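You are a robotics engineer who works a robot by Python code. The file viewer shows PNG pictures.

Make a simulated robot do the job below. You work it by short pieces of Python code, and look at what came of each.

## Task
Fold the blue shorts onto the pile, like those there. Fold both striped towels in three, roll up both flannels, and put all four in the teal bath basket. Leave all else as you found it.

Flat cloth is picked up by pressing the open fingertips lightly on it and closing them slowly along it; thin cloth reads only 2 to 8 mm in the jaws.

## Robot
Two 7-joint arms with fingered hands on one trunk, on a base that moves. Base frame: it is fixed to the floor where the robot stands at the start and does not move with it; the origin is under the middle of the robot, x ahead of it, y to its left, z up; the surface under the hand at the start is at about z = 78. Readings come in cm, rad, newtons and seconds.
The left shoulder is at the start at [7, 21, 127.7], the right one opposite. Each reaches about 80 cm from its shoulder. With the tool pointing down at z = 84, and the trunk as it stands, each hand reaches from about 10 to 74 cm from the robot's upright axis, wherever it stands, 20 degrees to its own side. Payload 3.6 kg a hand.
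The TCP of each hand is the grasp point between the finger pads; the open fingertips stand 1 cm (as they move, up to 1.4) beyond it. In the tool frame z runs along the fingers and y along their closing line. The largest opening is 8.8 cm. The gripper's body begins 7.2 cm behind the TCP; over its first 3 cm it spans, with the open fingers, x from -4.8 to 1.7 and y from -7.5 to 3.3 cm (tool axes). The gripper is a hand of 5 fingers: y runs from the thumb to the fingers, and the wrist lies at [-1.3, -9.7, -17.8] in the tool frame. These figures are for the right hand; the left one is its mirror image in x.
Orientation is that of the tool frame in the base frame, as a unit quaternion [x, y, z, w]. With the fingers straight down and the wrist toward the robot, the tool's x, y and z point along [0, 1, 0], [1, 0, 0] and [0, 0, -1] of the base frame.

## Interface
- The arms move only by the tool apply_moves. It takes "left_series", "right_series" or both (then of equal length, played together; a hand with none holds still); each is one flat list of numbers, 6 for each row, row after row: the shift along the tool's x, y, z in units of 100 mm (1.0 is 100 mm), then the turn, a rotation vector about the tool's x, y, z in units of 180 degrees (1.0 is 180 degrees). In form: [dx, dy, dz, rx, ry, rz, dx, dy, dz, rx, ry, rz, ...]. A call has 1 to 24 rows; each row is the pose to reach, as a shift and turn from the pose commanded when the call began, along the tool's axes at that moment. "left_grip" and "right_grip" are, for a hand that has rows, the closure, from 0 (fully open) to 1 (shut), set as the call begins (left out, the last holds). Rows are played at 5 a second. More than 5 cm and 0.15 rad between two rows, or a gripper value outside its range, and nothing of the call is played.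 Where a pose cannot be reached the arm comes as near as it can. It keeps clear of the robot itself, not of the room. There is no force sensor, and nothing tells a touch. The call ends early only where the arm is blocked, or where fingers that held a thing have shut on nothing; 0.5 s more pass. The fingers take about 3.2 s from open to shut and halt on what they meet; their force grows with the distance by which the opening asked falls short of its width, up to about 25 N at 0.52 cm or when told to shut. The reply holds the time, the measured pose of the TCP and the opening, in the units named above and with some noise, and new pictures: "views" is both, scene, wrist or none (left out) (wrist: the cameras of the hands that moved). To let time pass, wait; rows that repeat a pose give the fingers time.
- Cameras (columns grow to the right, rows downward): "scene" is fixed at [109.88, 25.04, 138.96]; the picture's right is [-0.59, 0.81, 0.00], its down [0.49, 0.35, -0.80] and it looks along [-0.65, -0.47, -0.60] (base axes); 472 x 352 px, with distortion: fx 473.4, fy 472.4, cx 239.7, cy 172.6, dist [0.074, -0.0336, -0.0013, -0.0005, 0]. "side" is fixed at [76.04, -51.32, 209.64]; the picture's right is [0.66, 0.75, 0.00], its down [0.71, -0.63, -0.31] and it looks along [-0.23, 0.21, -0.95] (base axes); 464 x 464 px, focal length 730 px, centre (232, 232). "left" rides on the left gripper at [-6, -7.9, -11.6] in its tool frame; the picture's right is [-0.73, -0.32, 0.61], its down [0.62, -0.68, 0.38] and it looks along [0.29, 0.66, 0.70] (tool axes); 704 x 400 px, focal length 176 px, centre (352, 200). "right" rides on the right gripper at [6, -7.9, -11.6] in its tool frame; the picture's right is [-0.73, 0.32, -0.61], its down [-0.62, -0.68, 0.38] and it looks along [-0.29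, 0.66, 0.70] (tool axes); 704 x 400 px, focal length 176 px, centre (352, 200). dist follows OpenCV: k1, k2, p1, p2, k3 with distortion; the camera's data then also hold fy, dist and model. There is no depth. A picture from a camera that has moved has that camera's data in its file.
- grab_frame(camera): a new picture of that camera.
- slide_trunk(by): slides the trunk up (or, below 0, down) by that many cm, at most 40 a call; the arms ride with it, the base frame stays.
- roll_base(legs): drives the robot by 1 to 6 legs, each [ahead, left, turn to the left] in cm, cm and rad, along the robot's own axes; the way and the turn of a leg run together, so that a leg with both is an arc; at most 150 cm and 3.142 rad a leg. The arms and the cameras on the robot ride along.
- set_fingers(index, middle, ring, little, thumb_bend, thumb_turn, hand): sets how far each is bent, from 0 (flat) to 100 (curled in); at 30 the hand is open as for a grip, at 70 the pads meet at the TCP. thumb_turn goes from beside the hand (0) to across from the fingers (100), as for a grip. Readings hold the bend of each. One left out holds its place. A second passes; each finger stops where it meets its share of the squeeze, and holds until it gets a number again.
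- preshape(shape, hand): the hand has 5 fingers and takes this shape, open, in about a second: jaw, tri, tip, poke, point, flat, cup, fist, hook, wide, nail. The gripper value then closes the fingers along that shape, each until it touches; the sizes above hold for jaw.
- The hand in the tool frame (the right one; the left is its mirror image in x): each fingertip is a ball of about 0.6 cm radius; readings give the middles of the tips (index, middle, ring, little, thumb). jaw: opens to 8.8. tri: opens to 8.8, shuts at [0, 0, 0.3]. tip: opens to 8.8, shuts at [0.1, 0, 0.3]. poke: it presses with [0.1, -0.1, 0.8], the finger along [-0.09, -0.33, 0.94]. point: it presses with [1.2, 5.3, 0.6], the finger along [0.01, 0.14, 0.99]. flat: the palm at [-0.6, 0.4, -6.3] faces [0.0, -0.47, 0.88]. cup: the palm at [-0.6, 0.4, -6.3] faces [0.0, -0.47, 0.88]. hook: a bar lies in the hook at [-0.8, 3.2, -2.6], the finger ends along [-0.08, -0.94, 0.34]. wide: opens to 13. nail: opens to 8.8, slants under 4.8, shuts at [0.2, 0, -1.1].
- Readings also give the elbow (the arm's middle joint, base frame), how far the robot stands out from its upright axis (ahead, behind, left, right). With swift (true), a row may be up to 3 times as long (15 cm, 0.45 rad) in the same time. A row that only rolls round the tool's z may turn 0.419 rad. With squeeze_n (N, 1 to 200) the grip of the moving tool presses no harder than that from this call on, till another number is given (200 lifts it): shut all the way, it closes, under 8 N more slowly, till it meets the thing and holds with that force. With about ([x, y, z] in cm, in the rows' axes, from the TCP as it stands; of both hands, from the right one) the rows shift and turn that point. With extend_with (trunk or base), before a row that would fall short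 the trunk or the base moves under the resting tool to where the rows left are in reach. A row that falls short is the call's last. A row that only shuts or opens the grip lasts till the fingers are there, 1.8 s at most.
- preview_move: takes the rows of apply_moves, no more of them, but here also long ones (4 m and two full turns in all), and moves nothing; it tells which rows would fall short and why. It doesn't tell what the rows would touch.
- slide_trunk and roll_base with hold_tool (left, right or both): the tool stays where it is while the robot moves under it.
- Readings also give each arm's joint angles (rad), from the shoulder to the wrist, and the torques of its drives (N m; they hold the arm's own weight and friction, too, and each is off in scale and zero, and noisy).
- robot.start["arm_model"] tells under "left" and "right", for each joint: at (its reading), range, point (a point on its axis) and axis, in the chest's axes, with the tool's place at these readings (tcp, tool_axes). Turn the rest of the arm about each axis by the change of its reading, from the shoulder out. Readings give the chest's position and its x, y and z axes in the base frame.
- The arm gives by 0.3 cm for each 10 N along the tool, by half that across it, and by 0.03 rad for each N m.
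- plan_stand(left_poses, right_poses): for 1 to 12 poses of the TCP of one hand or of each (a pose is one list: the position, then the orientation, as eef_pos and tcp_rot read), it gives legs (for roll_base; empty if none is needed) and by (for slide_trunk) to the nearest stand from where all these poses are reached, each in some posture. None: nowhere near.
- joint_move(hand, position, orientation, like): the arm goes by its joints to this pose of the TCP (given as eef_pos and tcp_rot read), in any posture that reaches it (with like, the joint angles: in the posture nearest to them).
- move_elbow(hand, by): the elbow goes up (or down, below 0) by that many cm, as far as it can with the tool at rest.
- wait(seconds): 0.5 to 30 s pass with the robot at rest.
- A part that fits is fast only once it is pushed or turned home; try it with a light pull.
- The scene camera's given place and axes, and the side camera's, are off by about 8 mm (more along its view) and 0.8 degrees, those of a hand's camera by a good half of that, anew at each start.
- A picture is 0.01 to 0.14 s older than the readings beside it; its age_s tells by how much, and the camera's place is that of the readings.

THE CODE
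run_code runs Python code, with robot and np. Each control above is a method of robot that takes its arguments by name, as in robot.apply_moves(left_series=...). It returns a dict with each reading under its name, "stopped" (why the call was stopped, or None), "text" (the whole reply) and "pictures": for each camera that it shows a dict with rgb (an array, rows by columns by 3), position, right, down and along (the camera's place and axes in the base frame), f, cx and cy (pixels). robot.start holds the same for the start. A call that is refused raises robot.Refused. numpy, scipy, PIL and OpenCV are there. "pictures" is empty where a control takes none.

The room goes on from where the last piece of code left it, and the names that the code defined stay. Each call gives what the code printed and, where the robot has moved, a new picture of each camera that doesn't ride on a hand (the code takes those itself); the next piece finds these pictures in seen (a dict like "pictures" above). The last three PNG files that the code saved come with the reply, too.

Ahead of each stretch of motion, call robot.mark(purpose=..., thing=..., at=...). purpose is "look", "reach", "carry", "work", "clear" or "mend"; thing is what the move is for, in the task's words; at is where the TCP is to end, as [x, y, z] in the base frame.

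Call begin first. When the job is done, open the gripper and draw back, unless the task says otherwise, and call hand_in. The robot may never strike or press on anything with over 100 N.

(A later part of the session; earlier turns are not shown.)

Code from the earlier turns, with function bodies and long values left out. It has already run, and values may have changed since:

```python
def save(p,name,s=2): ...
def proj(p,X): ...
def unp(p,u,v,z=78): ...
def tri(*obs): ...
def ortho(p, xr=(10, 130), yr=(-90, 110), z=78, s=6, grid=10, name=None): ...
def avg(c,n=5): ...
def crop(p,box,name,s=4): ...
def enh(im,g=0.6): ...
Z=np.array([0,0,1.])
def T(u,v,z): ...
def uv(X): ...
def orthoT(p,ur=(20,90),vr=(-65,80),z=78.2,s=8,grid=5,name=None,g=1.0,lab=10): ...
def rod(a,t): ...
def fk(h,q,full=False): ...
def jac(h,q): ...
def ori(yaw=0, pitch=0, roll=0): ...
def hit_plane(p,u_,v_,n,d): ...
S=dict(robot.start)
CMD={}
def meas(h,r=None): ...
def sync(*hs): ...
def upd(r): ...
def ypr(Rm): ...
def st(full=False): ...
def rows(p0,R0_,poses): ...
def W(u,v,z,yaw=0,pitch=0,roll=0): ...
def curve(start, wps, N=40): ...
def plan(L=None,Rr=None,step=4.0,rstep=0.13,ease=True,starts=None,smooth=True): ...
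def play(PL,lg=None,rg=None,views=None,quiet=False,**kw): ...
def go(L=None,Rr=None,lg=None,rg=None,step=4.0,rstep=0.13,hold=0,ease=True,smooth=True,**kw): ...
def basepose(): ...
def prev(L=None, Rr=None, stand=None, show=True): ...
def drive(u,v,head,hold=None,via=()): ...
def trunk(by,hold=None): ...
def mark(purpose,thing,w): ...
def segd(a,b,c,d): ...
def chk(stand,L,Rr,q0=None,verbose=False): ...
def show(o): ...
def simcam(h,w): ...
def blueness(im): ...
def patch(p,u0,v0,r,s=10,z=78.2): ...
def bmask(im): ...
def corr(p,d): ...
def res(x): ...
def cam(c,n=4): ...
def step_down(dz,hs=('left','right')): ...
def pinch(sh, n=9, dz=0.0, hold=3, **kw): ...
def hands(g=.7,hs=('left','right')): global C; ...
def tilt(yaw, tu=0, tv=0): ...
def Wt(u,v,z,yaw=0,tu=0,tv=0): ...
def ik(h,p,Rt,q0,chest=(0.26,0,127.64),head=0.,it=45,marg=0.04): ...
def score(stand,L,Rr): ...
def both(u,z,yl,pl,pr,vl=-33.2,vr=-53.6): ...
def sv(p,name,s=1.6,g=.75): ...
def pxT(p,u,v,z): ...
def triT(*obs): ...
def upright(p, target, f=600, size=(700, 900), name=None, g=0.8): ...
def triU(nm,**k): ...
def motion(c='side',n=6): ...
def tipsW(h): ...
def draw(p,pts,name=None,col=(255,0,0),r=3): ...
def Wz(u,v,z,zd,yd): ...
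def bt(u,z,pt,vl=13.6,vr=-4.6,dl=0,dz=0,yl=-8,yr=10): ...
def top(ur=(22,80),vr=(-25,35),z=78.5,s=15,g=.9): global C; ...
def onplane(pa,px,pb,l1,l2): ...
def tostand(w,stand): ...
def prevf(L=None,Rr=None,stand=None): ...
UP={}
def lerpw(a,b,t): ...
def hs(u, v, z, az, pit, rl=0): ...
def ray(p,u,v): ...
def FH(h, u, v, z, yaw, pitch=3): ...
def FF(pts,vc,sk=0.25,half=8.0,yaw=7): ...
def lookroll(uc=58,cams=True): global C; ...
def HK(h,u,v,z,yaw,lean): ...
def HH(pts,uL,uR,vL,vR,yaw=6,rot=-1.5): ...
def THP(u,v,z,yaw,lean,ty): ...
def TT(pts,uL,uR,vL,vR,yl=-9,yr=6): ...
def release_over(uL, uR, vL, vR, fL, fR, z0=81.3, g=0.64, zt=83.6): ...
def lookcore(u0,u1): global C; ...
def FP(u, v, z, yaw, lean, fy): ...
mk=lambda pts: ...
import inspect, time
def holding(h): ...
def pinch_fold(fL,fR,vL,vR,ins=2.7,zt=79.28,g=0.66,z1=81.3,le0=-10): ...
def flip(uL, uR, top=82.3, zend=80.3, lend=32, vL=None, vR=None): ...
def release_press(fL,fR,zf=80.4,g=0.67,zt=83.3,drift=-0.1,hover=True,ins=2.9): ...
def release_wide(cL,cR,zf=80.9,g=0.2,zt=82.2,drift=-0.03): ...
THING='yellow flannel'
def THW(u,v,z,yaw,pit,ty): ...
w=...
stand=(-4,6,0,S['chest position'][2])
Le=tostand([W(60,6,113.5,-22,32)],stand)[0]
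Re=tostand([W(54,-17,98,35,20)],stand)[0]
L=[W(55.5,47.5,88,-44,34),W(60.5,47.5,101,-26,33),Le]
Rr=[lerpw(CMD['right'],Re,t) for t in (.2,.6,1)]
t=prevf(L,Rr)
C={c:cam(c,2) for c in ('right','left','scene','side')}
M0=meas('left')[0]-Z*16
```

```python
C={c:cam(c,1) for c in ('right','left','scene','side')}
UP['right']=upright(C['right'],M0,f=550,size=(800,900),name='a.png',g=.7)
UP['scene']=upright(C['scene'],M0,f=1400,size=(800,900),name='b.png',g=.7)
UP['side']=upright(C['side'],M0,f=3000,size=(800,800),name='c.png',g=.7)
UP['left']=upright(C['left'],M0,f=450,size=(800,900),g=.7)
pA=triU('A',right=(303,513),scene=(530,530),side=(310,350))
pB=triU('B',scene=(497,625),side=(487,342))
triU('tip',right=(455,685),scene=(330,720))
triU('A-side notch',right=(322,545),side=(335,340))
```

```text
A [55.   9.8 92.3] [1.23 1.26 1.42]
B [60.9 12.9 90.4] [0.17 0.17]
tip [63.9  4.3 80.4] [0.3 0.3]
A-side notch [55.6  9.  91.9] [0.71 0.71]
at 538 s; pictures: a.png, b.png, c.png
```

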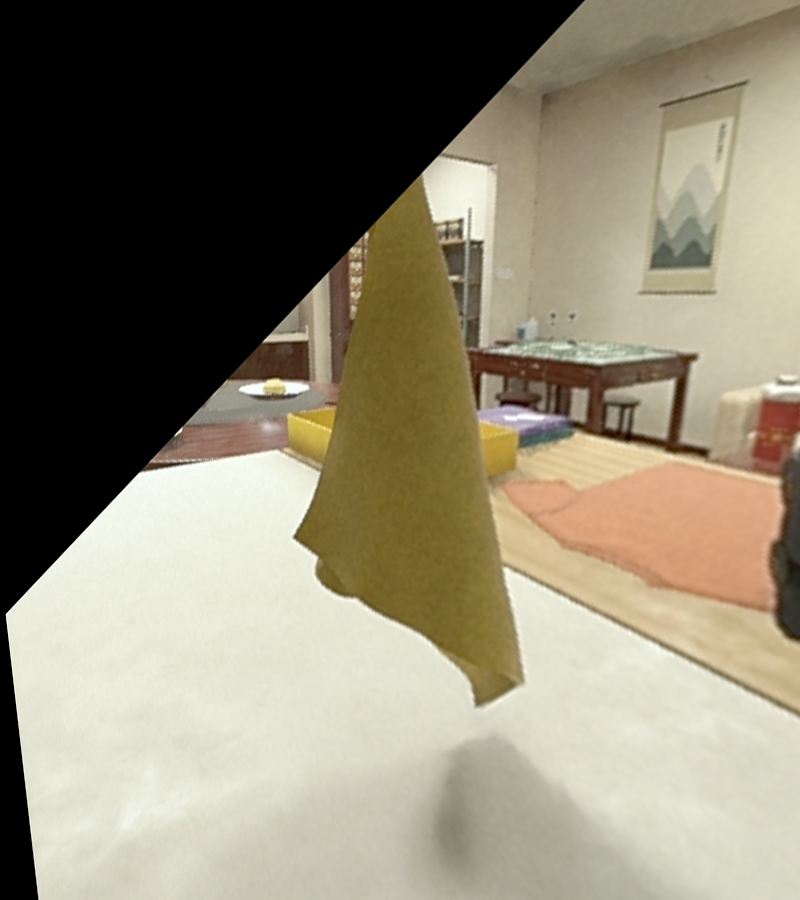

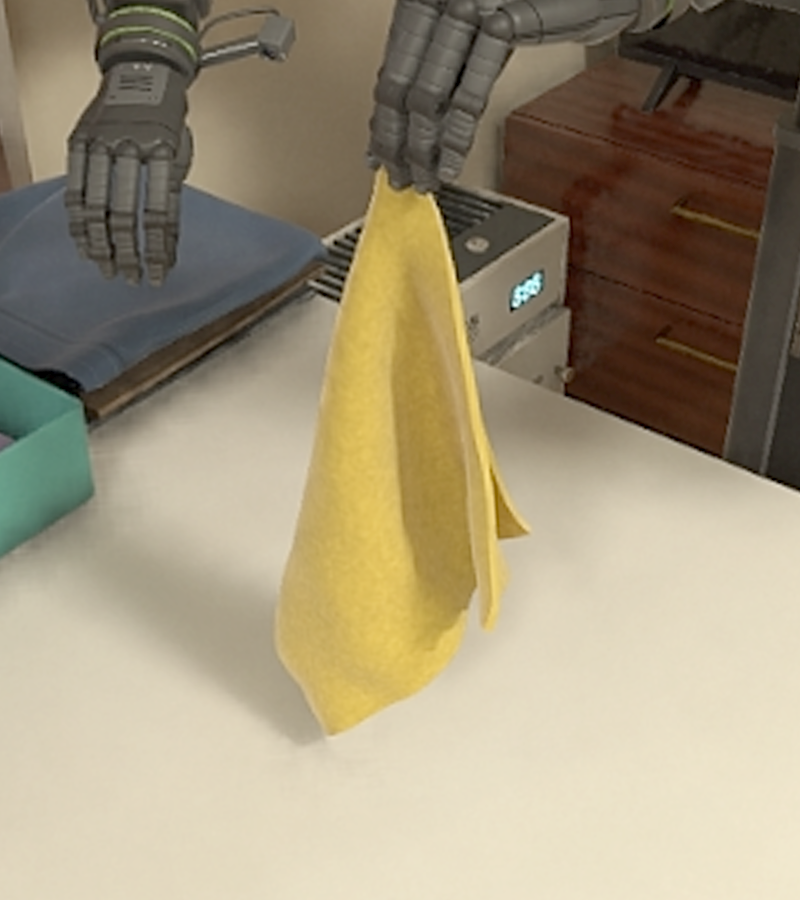

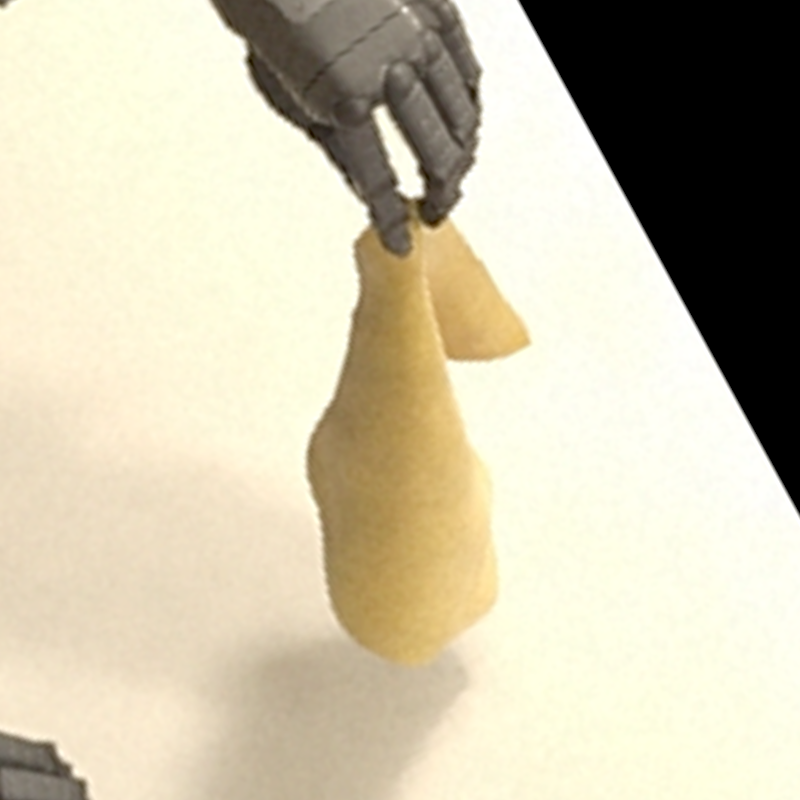

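```python
sd=(-3.7,5.5,0.1,120.32)
for (uL,vL,yl,pl) in((62,10,20,25),(62,14,30,20),(64,14,40,15),(62,8,10,25),(64,10,30,10)):
    dy=np.radians(yl+22);off=np.array([[np.cos(dy),-np.sin(dy)],[np.sin(dy),np.cos(dy)]])@np.array([-5,3.7])
    for az in(20,35,50):
        L=[W(60,6,113,-22,32),W(uL,vL,110,yl,pl)];Rr=[W(54,-17,98,35,20),hs(uL+off[0],vL+off[1],89.5,az,-15,10)]
        o=chk(sd,L,Rr)[-1]
        print((uL,vL,yl,pl),'tipdir',141+yl+22,'az',az,[tuple(float(x) for x in o[h]) for h in('left','right')],o['d'])
```

```text
(62, 10, 20, 25) tipdir 183 az 20 [(0.0, 48.0, 6.0, 0.08), (0.0, 52.0, 2.0, 0.19)] 21
(62, 10, 20, 25) tipdir 183 az 35 [(0.0, 48.0, 6.0, 0.08), (0.0, 49.0, 2.0, 0.26)] 21
(62, 10, 20, 25) tipdir 183 az 50 [(0.0, 48.0, 6.0, 0.08), (0.0, 48.0, 2.0, 0.18)] 21
(62, 14, 30, 20) tipdir 193 az 20 [(0.0, 49.0, 6.0, 0.08), (0.0, 53.0, 2.0, 0.14)] 21
(62, 14, 30, 20) tipdir 193 az 35 [(0.0, 49.0, 6.0, 0.08), (0.0, 51.0, 2.0, 0.24)] 21
(62, 14, 30, 20) tipdir 193 az 50 [(0.0, 49.0, 6.0, 0.08), (0.0, 49.0, 2.0, 0.13)] 21
(64, 14, 40, 15) tipdir 203 az 20 [(0.0, 54.0, 6.0, 0.04), (0.0, 54.0, 2.0, 0.14)] 21
(64, 14, 40, 15) tipdir 203 az 35 [(0.0, 54.0, 6.0, 0.04), (0.0, 52.0, 2.0, 0.23)] 21
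(64, 14, 40, 15) tipdir 203 az 50 [(0.0, 54.0, 6.0, 0.04), (0.0, 51.0, 2.0, 0.12)] 21
(62, 8, 10, 25) tipdir 173 az 20 [(0.0, 47.0, 6.0, 0.09), (0.0, 51.0, 2.0, 0.21)] 21
(62, 8, 10, 25) tipdir 173 az 35 [(0.0, 47.0, 6.0, 0.09), (0.0, 49.0, 2.0, 0.27)] 21
(62, 8, 10, 25) tipdir 173 az 50 [(0.0, 47.0, 6.0, 0.09), (0.0, 48.0, 2.0, 0.2)] 21
(64, 10, 30, 10) tipdir 193 az 20 [(0.0, 54.0, 6.0, 0.08), (0.0, 53.0, 2.0, 0.2)] 21
(64, 10, 30, 10) tipdir 193 az 35 [(0.0, 54.0, 6.0, 0.08), (0.0, 50.0, 2.0, 0.25)] 21
(64, 10, 30, 10) tipdir 193 az 50 [(0.0, 54.0, 6.0, 0.08), (0.0, 49.0, 2.0, 0.19)] 21
at 538 s; pictures: none, as the robot has not moved
```

```python
L=[W(60.4,6.8,113.3,0,28),W(61,8,112.3,18,25),W(61,8,110.0,20,25)]
Rr=[hs(50,-9,96,38,-45,55),hs(48.2,-0.5,92,36,-22,20),hs(48.6,2.8,90.5,35,-15,10)]
t=prevf(L,Rr);print(t)
print(uv(CMD['right'][1][:,2]).round(2),uv(CMD['right'][1][:,1]).round(2),[ (uv(w[1][:,2]).round(2),uv(w[1][:,1]).round(2)) for w in Rr])
if t=='ok':
    mark('reach',THING,hs(55,7.4,89.5,35,-15,10))
    go(L,Rr,rg=0.5,step=2.2,rstep=0.11,quiet=True);st()
    time.sleep(1.5)
    C={c:cam(c,1) for c in ('right','left','scene','side')}
    M0=T(56,7,91)
    UP['right']=upright(C['right'],M0,f=550,size=(800,800),name='a.png',g=.7)
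    UP['scene']=upright(C['scene'],M0,f=2000,size=(800,800),name='b.png',g=.7)
    UP['side']=upright(C['side'],M0,f=3500,size=(800,800),name='c.png',g=.7)
```

```text
ok
[ 0.28  0.2  -0.94] [0.77 0.54 0.34] [(array([ 0.56,  0.44, -0.71]), array([ 0.81, -0.1 ,  0.58])), (array([ 0.75,  0.54, -0.37]), array([ 0.66, -0.68,  0.32])), (array([ 0.79,  0.55, -0.26]), array([ 0.6 , -0.78,  0.17]))]
left uvz [ 61.02   8.17 109.98] ypr [20.  25.1 -0.2] err [ 0.02  0.17 -0.02] gap 0.0 elbow [ 32.  29. 130.] q [ 1.93  0.16 -2.    1.5   0.86 -1.4   1.85]
right uvz [48.54  3.   90.52] ypr [-52.4   9.9  74.7] err [-0.06  0.2   0.02] gap 4.28 elbow [  5. -18.  90.] q [-0.    0.13 -0.65  1.84 -1.1  -0.76  2.45]
t 544.5 base uv [-3.7  5.5] head 0.1 chest z 120.32 stopped None
at 546 s; pictures: scene, side, a.png, b.png, c.png
```

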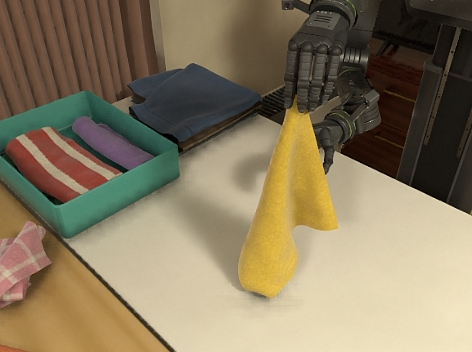

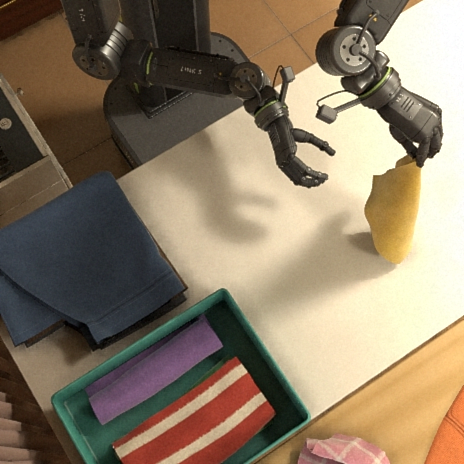

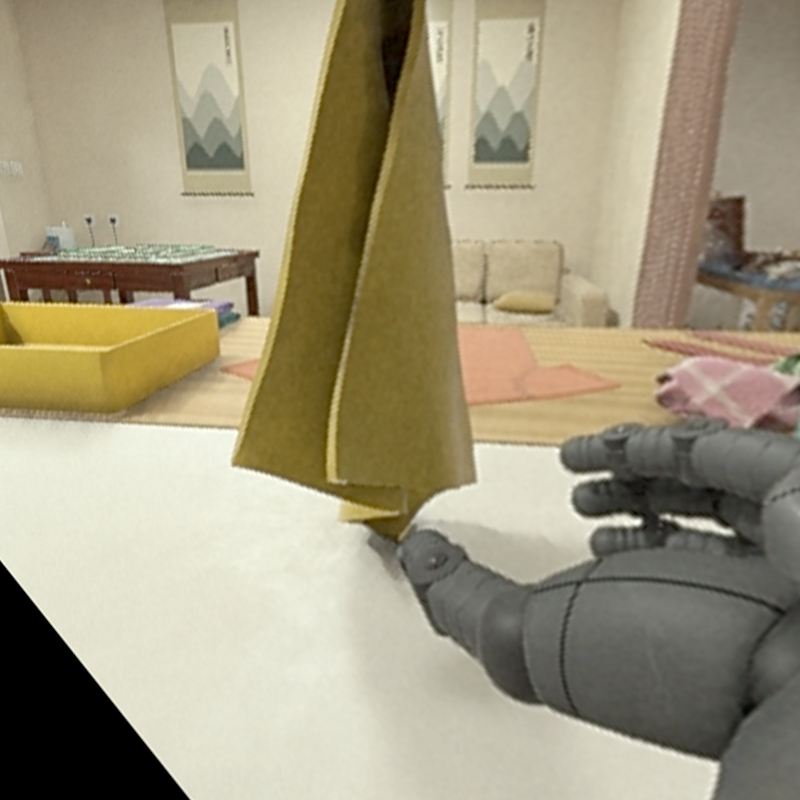

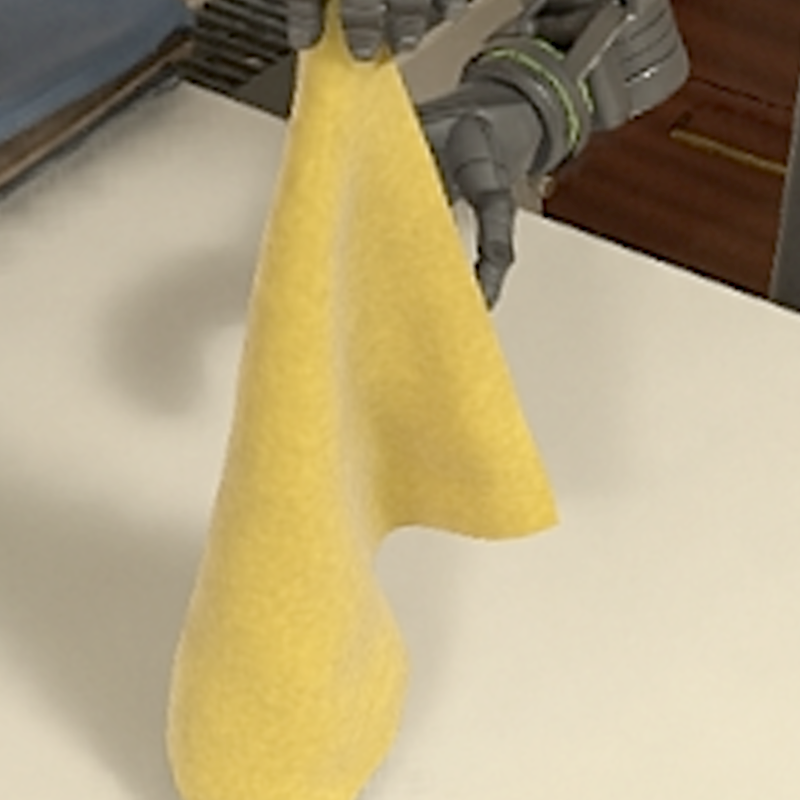

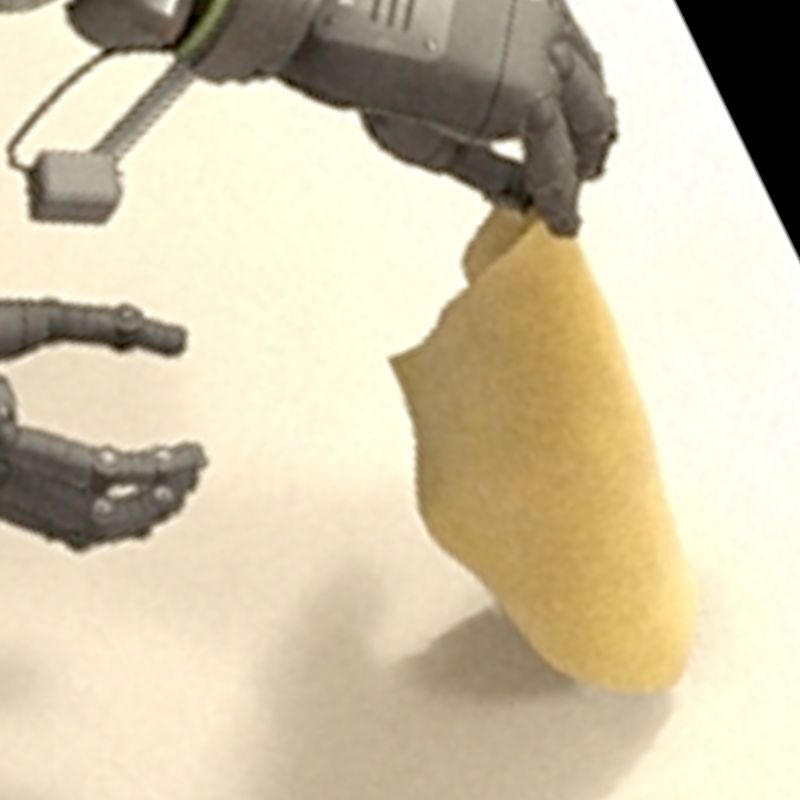

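```python
pA=triU('A',right=(332,483),side=(390,357))
pB=triU('B',right=(233,463),scene=(558,522))
def edge(cA,pxs,cB,poly,rng=(8,30)):
    eR=np.array(poly,float);tt=np.linspace(0,1,300);eRi=np.stack([np.interp(tt,np.linspace(0,1,len(eR)),eR[:,i]) for i in range(2)],1)
    for px in pxs:
        o=UP[cA]['position'];d=ray(UP[cA],*px);X=o+d*np.arange(*rng,.02)[:,None];q=proj(UP[cB],X)
        e=np.linalg.norm(q[:,None]-eRi[None],axis=2).min(1);i=e.argmin();print(px,round(e[i],1),uv(X[i]).round(1))
edge('right',((360,484),(400,485),(440,485),(474,482)),'side',((390,357),(402,385),(413,420),(416,470),(420,510),(440,545)))
edge('right',((330,450),(335,400),(345,350),(357,280)),'side',((390,357),(415,347),(440,320),(445,303),(475,283),(520,235)))
C2_={c:cam(c,1) for c in ('right',)}
upright(C2_['right'],M0,f=550,size=(800,800),name='a.png',g=.7);
```

```text
A [54.1  9.5 88.1] [0.05 0.05]
B [55.6 14.  88. ] [0.09 0.09]
(360, 484) 0.2 [55.4  8.6 87.5]
(400, 485) 0.3 [56.6  7.1 86.9]
(440, 485) 0.1 [57.7  5.4 86.4]
(474, 482) 15.5 [59.1  3.8 85.9]
(330, 450) 0.1 [54.8  9.7 89.2]
(335, 400) 0.2 [55.5  9.5 91.1]
(345, 350) 0.2 [56.   9.2 93. ]
(357, 280) 0.1 [56.7  8.8 95.6]
at 547 s; pictures: a.png
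```

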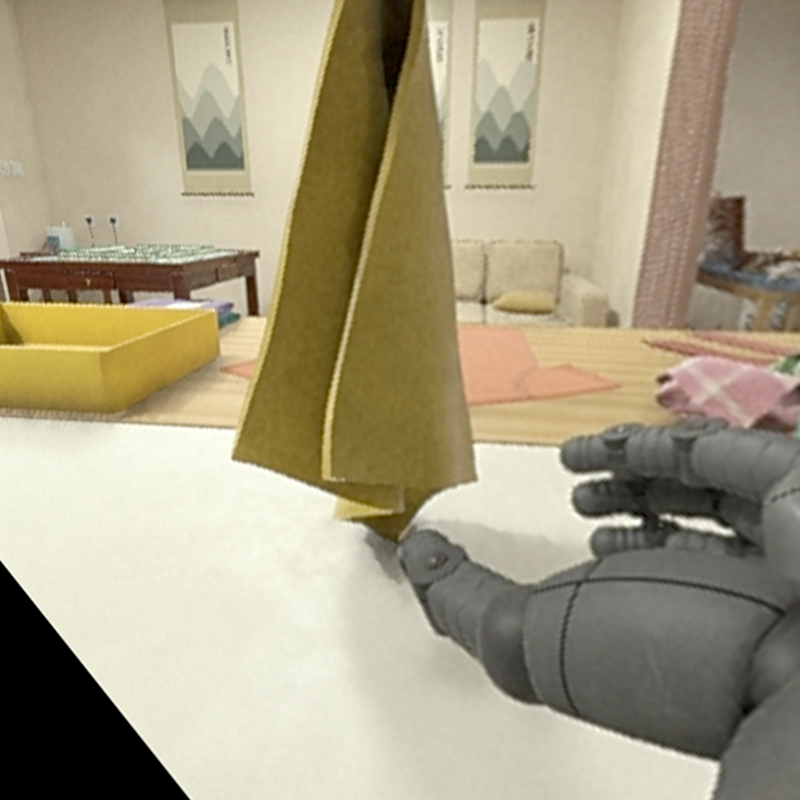

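```python
for az in(0,10,20):
    for pit,rl in((-15,10),(-30,10),(-30,25),(-40,15)):
        G=hs(55.8,8.4,89.0,az,pit,rl);Pp=(G[0]-4*G[1][:,2],G[1])
        o=chk(sd,[CMD['left']]*2,[Pp,G],None,True)[-1]
        print(az,pit,rl,o['right'],o['d'],prevf(None,[Pp,G])[:90])
```

```text
0 -15 10 (np.float64(0.7), 56, 2, np.float64(0.04), [17.0, -3.0, 96.0], [0.42, -0.36, -0.68, 0.95, -1.46, -1.37, 2.9]) 22 [6 rows] right hand would fall short: row 4, 5, 6 (row 4: the arm would meet the robot's b
0 -30 10 (np.float64(1.6), 54, 2, np.float64(0.04), [16.0, -3.0, 96.0], [0.41, -0.36, -0.63, 1.11, -1.27, -1.37, 2.55]) 22 [7 rows] right hand would fall short: row 4, 5, 6, 7 (row 4: the arm would meet the robot'
0 -30 25 (np.float64(0.0), 54, 2, np.float64(0.04), [16.0, -3.0, 95.0], [0.4, -0.36, -0.65, 1.07, -1.4, -1.33, 2.42]) 22 [6 rows] right hand would fall short: row 4, 5, 6 (row 4: the arm would meet the robot's b
0 -40 15 (np.float64(2.3), 53, 2, np.float64(0.04), [17.0, -3.0, 96.0], [0.41, -0.36, -0.59, 1.17, -1.18, -1.37, 2.29]) 21 [7 rows] right hand would fall short: row 4, 5, 6, 7 (row 4: the arm would meet the robot'
10 -15 10 (np.float64(0.0), 54, 2, np.float64(0.12), [15.0, -5.0, 94.0], [0.34, -0.29, -0.69, 1.12, -1.45, -1.2, 2.81]) 22 ok
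10 -30 10 (np.float64(0.0), 52, 2, np.float64(0.07), [15.0, -4.0, 94.0], [0.35, -0.33, -0.62, 1.23, -1.24, -1.25, 2.43]) 22 [5 rows] right hand would fall short: row 4, 5 (row 4: the arm would meet the robot's body
10 -30 25 (np.float64(0.0), 52, 2, np.float64(0.15), [15.0, -6.0, 93.0], [0.33, -0.26, -0.68, 1.26, -1.31, -1.17, 2.31]) 22 ok
10 -40 15 (np.float64(0.0), 52, 2, np.float64(0.06), [16.0, -4.0, 95.0], [0.37, -0.35, -0.59, 1.26, -1.14, -1.29, 2.16]) 21 [6 rows] right hand would fall short: row 5, 6 (row 5: the arm would meet the robot's body
20 -15 10 (np.float64(0.0), 51, 2, np.float64(0.23), [14.0, -8.0, 92.0], [0.29, -0.18, -0.71, 1.28, -1.36, -1.03, 2.73]) 22 ok
20 -30 10 (np.float64(0.0), 50, 2, np.float64(0.18), [14.0, -7.0, 93.0], [0.3, -0.22, -0.64, 1.38, -1.1, -1.11, 2.3]) 22 ok
20 -30 25 (np.float64(0.0), 50, 2, np.float64(0.26), [14.0, -9.0, 92.0], [0.3, -0.14, -0.71, 1.39, -1.18, -1.01, 2.21]) 22 ok
20 -40 15 (np.float64(0.0), 49, 2, np.float64(0.16), [15.0, -7.0, 93.0], [0.33, -0.24, -0.63, 1.41, -0.99, -1.18, 2.03]) 21 ok
at 547 s; pictures: scene, side
```

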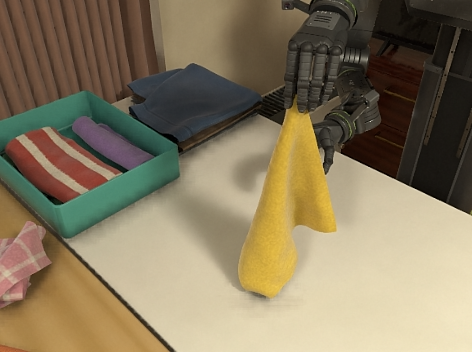

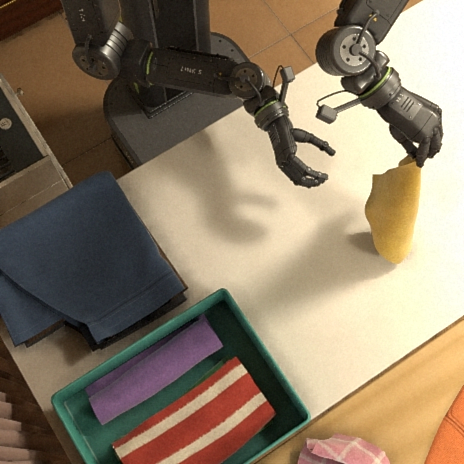

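```python
G=hs(55.9,8.7,89.0,12,-15,10)
Rr=[hs(50.6,7.3,90.2,19,-15,10),hs(53.2,8.6,89.6,13,-15,10),G]
t=prevf(None,Rr);print(t)
if t=='ok':
    mark('reach',THING,G)
    go(None,Rr,step=1.3,rstep=0.1,quiet=True);st()
    C={c:cam(c,1) for c in ('right','left','scene','side')}
    M0=T(55.5,9,89)
    UP['right']=upright(C['right'],M0,f=550,size=(800,700),name='a.png',g=.7)
    UP['side']=upright(C['side'],M0,f=5000,size=(800,700),name='c.png',g=.7)
```

```text
ok
left uvz [ 61.04   8.21 109.98] ypr [20.  25.  -0.3] err [ 0.04  0.21 -0.02] gap 0.0 elbow [ 32.  29. 130.] q [ 1.94  0.16 -2.    1.5   0.86 -1.4   1.85]
right uvz [55.97  8.82 89.  ] ypr [-75.6   9.8  74.8] err [0.07 0.12 0.  ] gap 4.28 elbow [19. -9. 95.] q [ 0.52 -0.11 -1.05  1.16 -1.08 -1.42  2.88]
t 551.0 base uv [-3.7  5.5] head 0.1 chest z 120.32 stopped None
at 551 s; pictures: scene, side, a.png, c.png
```

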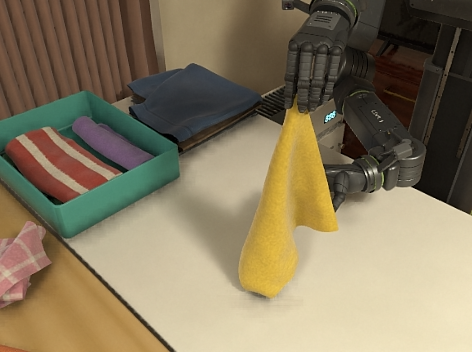

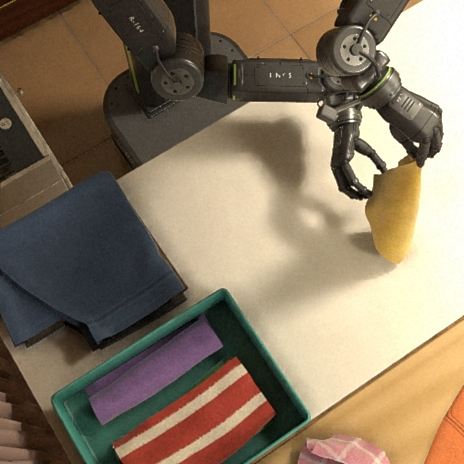

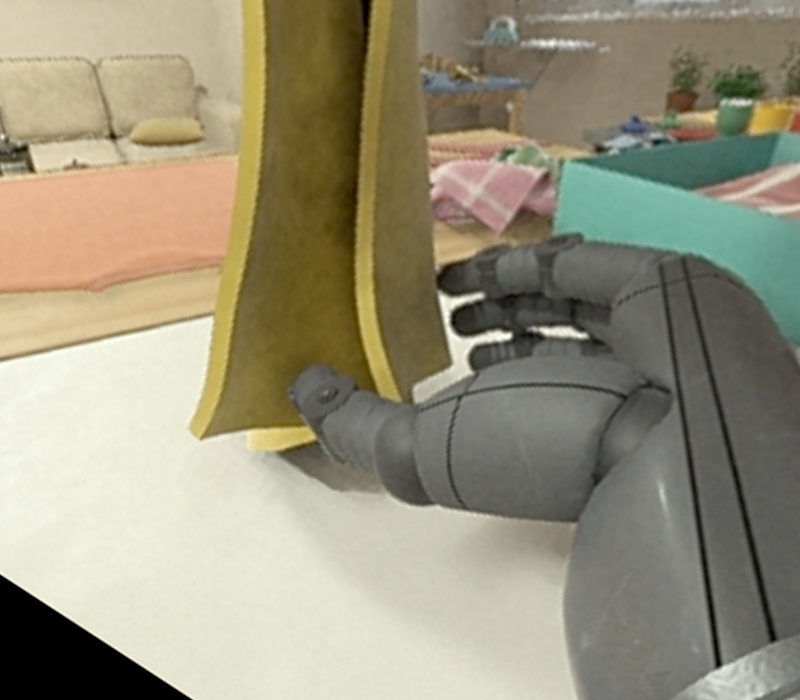

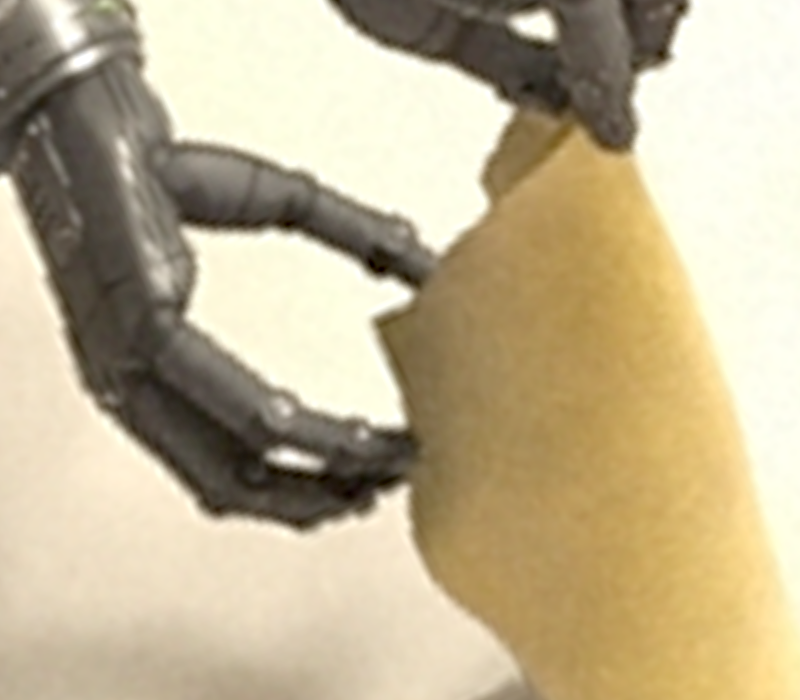

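```python
G2=hs(56.2,8.6,89.0,12,-15,10)
play({'right':[lerpw(G,G2,t) for t in(.3,.6,1,1)]},rg=1.0,quiet=True);st(True)
C={c:cam(c,1) for c in ('right','left','scene','side')}
UP['right']=upright(C['right'],M0,f=550,size=(800,700),name='a.png',g=.7)
UP['side']=upright(C['side'],M0,f=5000,size=(800,700),name='c.png',g=.7)
```

```text
left uvz [ 61.05   8.21 109.97] ypr [20.  25.1 -0.2] err [ 0.05  0.21 -0.03] gap 0.0 elbow [ 32.  29. 130.] q [ 1.94  0.16 -2.    1.5   0.86 -1.4   1.85]
   bend [68.0, 71.0, 72.0, 72.0, 70.0, 100.0] tips [[-0.6, 0.48, 0.42], [1.07, 0.09, 0.49], [2.25, -0.22, -0.02], [3.57, -0.04, -1.01], [0.11, -0.38, 0.28]] tau [15.72, 0.85, 5.72, -2.5, -0.77, -0.26, 0.14]
right uvz [56.25  8.71 89.06] ypr [-75.6   9.8  74.8] err [0.05 0.11 0.06] gap 0.0 elbow [19. -9. 95.] q [ 0.52 -0.11 -1.04  1.15 -1.08 -1.41  2.88]
   bend [67.0, 69.0, 72.0, 72.0, 32.0, 100.0] tips [[0.6, 0.57, 0.42], [-0.59, 0.5, 0.55], [-2.32, -0.2, 0.01], [-3.65, -0.01, -1.0], [0.08, -0.36, 0.33]] tau [10.65, -3.85, 1.79, 5.02, -0.67, -0.11, -0.08]
t 554.1 base uv [-3.7  5.5] head 0.1 chest z 120.32 stopped None
at 554 s; pictures: scene, side, a.png, c.png
```

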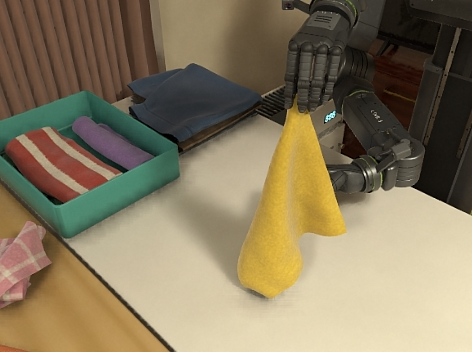

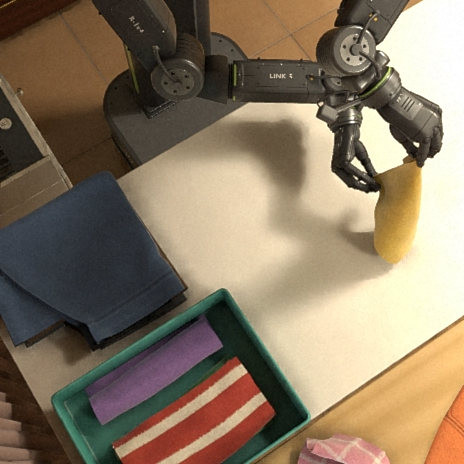

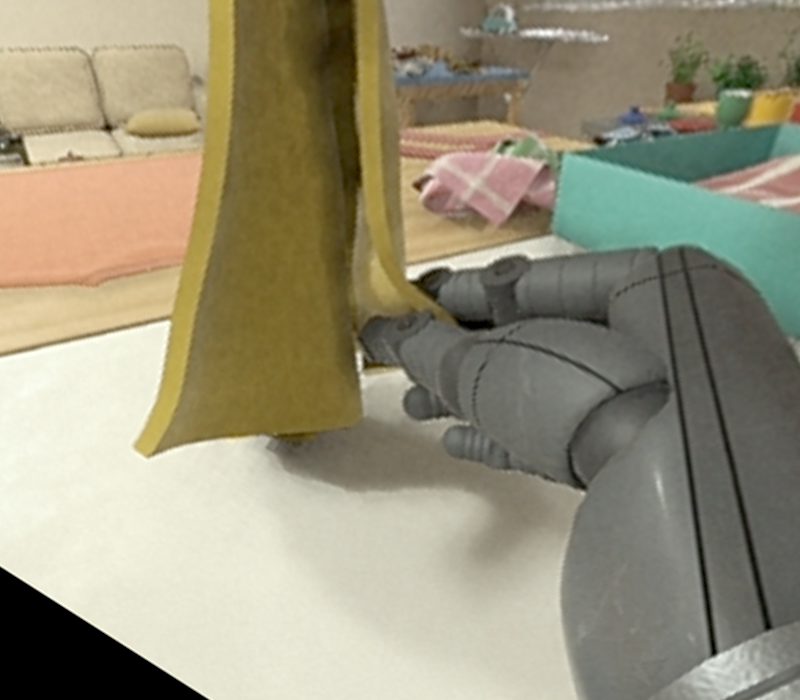

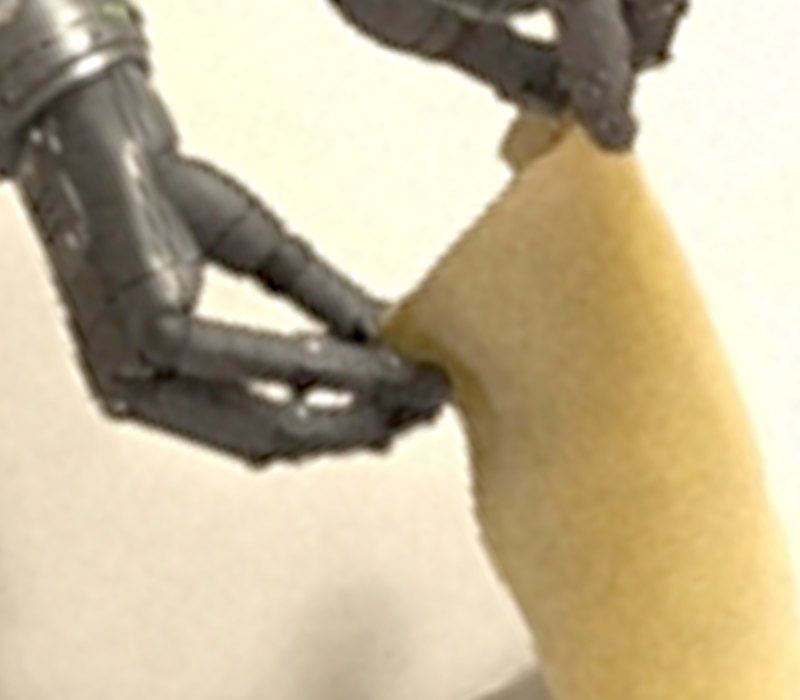

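```python
Le=Wt(64,16.4,104,-12,25,-12);Re=W(64,-3.7,104.3,14,28)
L=[W(61.8,11,110.5,8,25),lerpw(W(63,14.5,107.5,-4,25),Le,.15),Le]
Rr=[(T(58,2.5,93.5),lerpw(CMD['right'],Re,.33)[1]),(T(61.5,-2.2,99.5),lerpw(CMD['right'],Re,.7)[1]),Re]
PL=plan(L,Rr,3.0);print([round(float(np.linalg.norm(a[0]-b[0])),1) for a,b in zip(PL['left'],PL['right'])])
t=prevf(L,Rr);print(t)
if t=='ok':
    mark('work',THING,Re)
    go(L,Rr,step=2.6,quiet=True);st(True)
    C={c:cam(c,1) for c in ('right','left','scene','side')}
    M0=T(64,7,94)
    UP['scene']=upright(C['scene'],M0,f=1400,size=(900,800),name='a.png',g=.8)
    UP['side']=upright(C['side'],M0,f=2800,size=(900,800),name='b.png',g=.8)
    UP['right']=upright(C['right'],M0,f=260,size=(900,800),name='c.png',g=.8)
```

```text
[21.1, 20.5, 20.0, 19.6, 19.3, 19.0, 18.6, 18.5, 18.5, 18.7, 19.0, 19.5, 19.9, 20.1]
ok
left uvz [ 64.01  16.45 104.03] ypr [-10.3  26.9  -7.2] err [0.01 0.05 0.03] gap 0.0 elbow [ 29.  43. 125.] q [ 1.82  0.63 -2.08  1.63  0.45 -0.58  1.69]
   bend [69.0, 71.0, 72.0, 72.0, 70.0, 100.0] tips [[-0.58, 0.3, 0.44], [1.06, 0.26, 0.5], [2.25, -0.22, -0.02], [3.57, -0.04, -1.01], [0.11, -0.38, 0.28]] tau [15.03, -0.58, 6.62, -1.14, -0.48, 0.02, 0.15]
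right uvz [ 64.13  -3.62 104.33] ypr [14.  28.2 -0.1] err [0.13 0.08 0.03] gap 0.0 elbow [ 28. -31. 112.] q [ 1.2   0.61 -1.19  1.63  0.44 -0.9   0.93]
   bend [67.0, 69.0, 72.0, 72.0, 32.0, 100.0] tips [[0.6, 0.57, 0.42], [-0.6, 0.47, 0.49], [-2.32, -0.2, 0.01], [-3.65, -0.01, -1.0], [0.08, -0.36, 0.33]] tau [14.33, 1.48, 6.32, 2.37, -0.49, 0.37, -0.09]
t 558.7 base uv [-3.7  5.5] head 0.1 chest z 120.33 stopped None
at 559 s; pictures: scene, side, a.png, b.png, c.png
```

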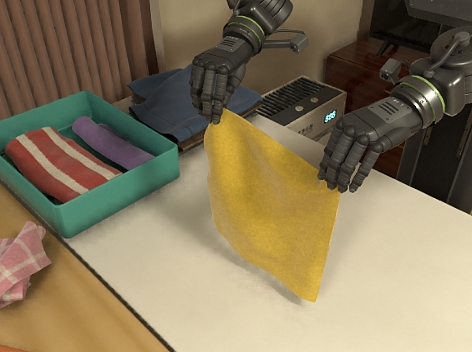

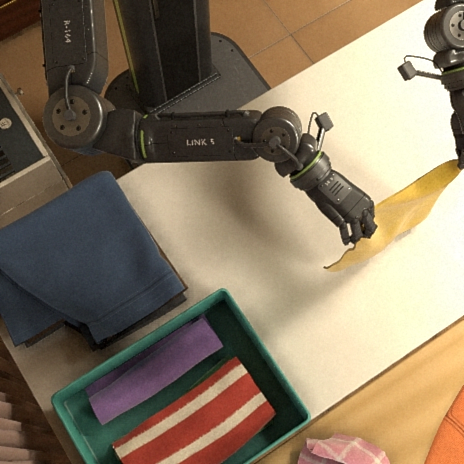

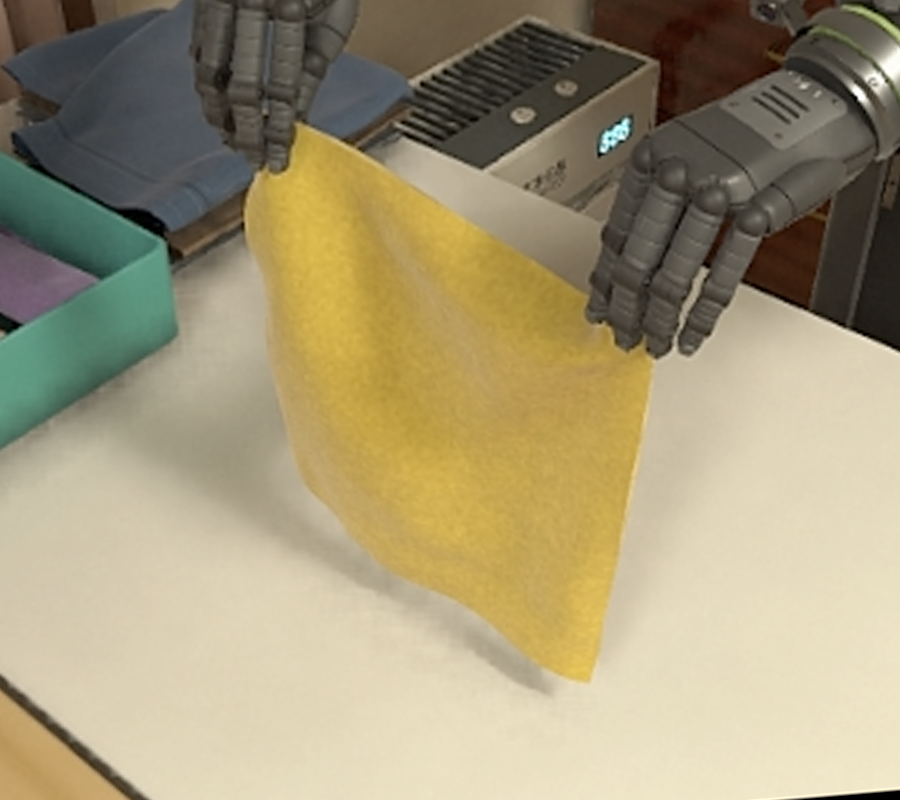

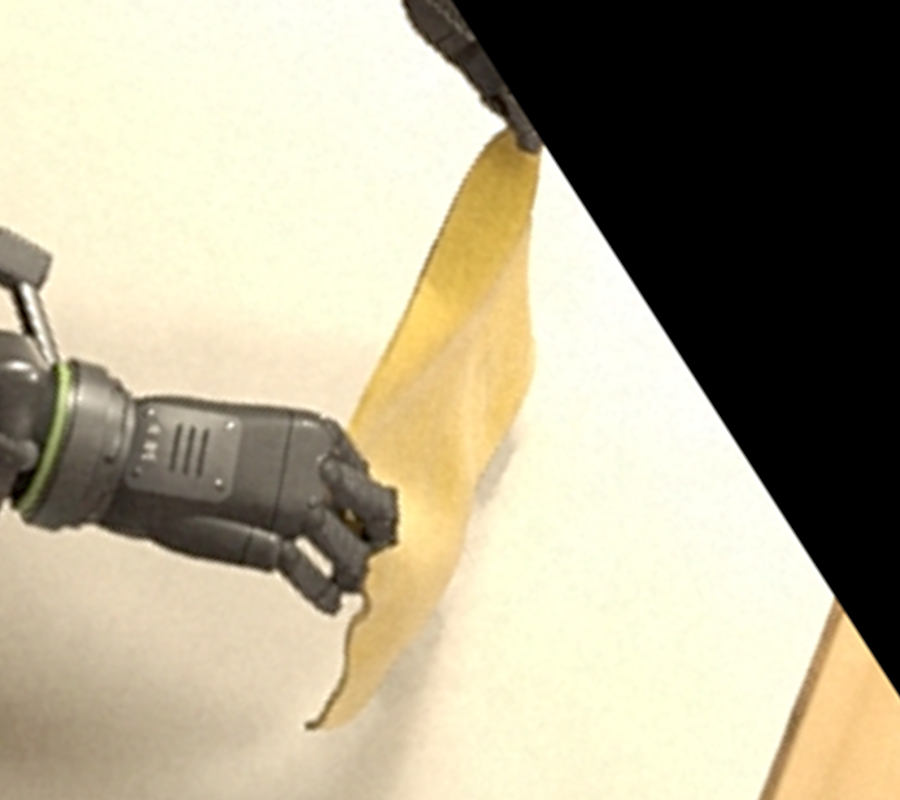

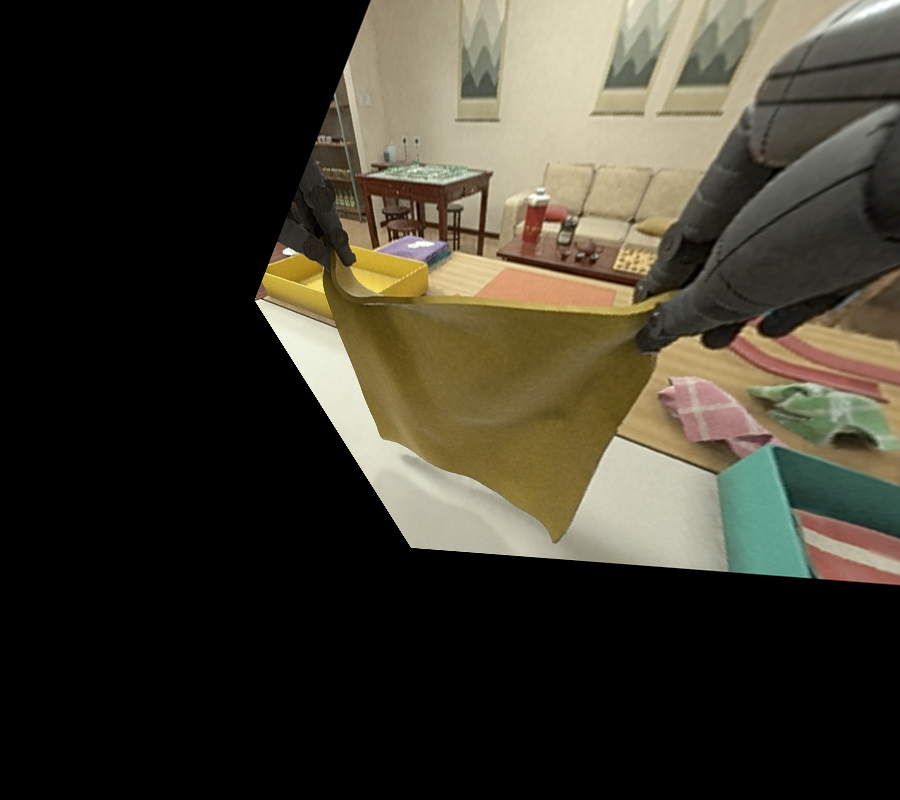

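```python
vl,vr=16.6,-3.9
L=[Wt(63.3,vl,101,-12,23,-12),Wt(59.5,vl,95.5,-12,20,-12),Wt(52,vl,87.8,-12,16,-10),Wt(43.2,vl,81.3,-11,15,-8)]
Rr=[Wt(63.3,vr,101,13,25),Wt(59.5,vr,95.5,12,22),Wt(52,vr,87.6,11,19),Wt(43.6,vr,81.2,9,17)]
t=prevf(L,Rr);print(t)
if t=='ok':
    mark('work',THING,L[-1])
    go(L,Rr,step=2.4)
    top((32,72),(-15,30),78.5,20)
    C['scene']=cam('scene',3)
    UP['scene']=upright(C['scene'],T(52,8,80),f=1900,size=(900,700),name='b.png')
```

```text
ok
left uvz [43.15 16.64 81.32] ypr [-10.   16.2  -5.4] err [-0.05  0.04  0.02] gap 0.0 elbow [ 26.  46. 112.] q [ 1.28  0.75 -2.13  2.03 -0.14 -1.02  1.98]
right uvz [43.65 -3.83 81.27] ypr [ 9.4 16.5 -2.8] err [0.05 0.07 0.07] gap 0.0 elbow [ 19. -33. 101.] q [ 0.67  0.72 -1.4   2.01 -0.14 -1.17  1.36]
t 565.0 base uv [-3.7  5.5] head 0.1 chest z 120.3 stopped None
at 565 s; pictures: scene, side, a.png, b.png
```

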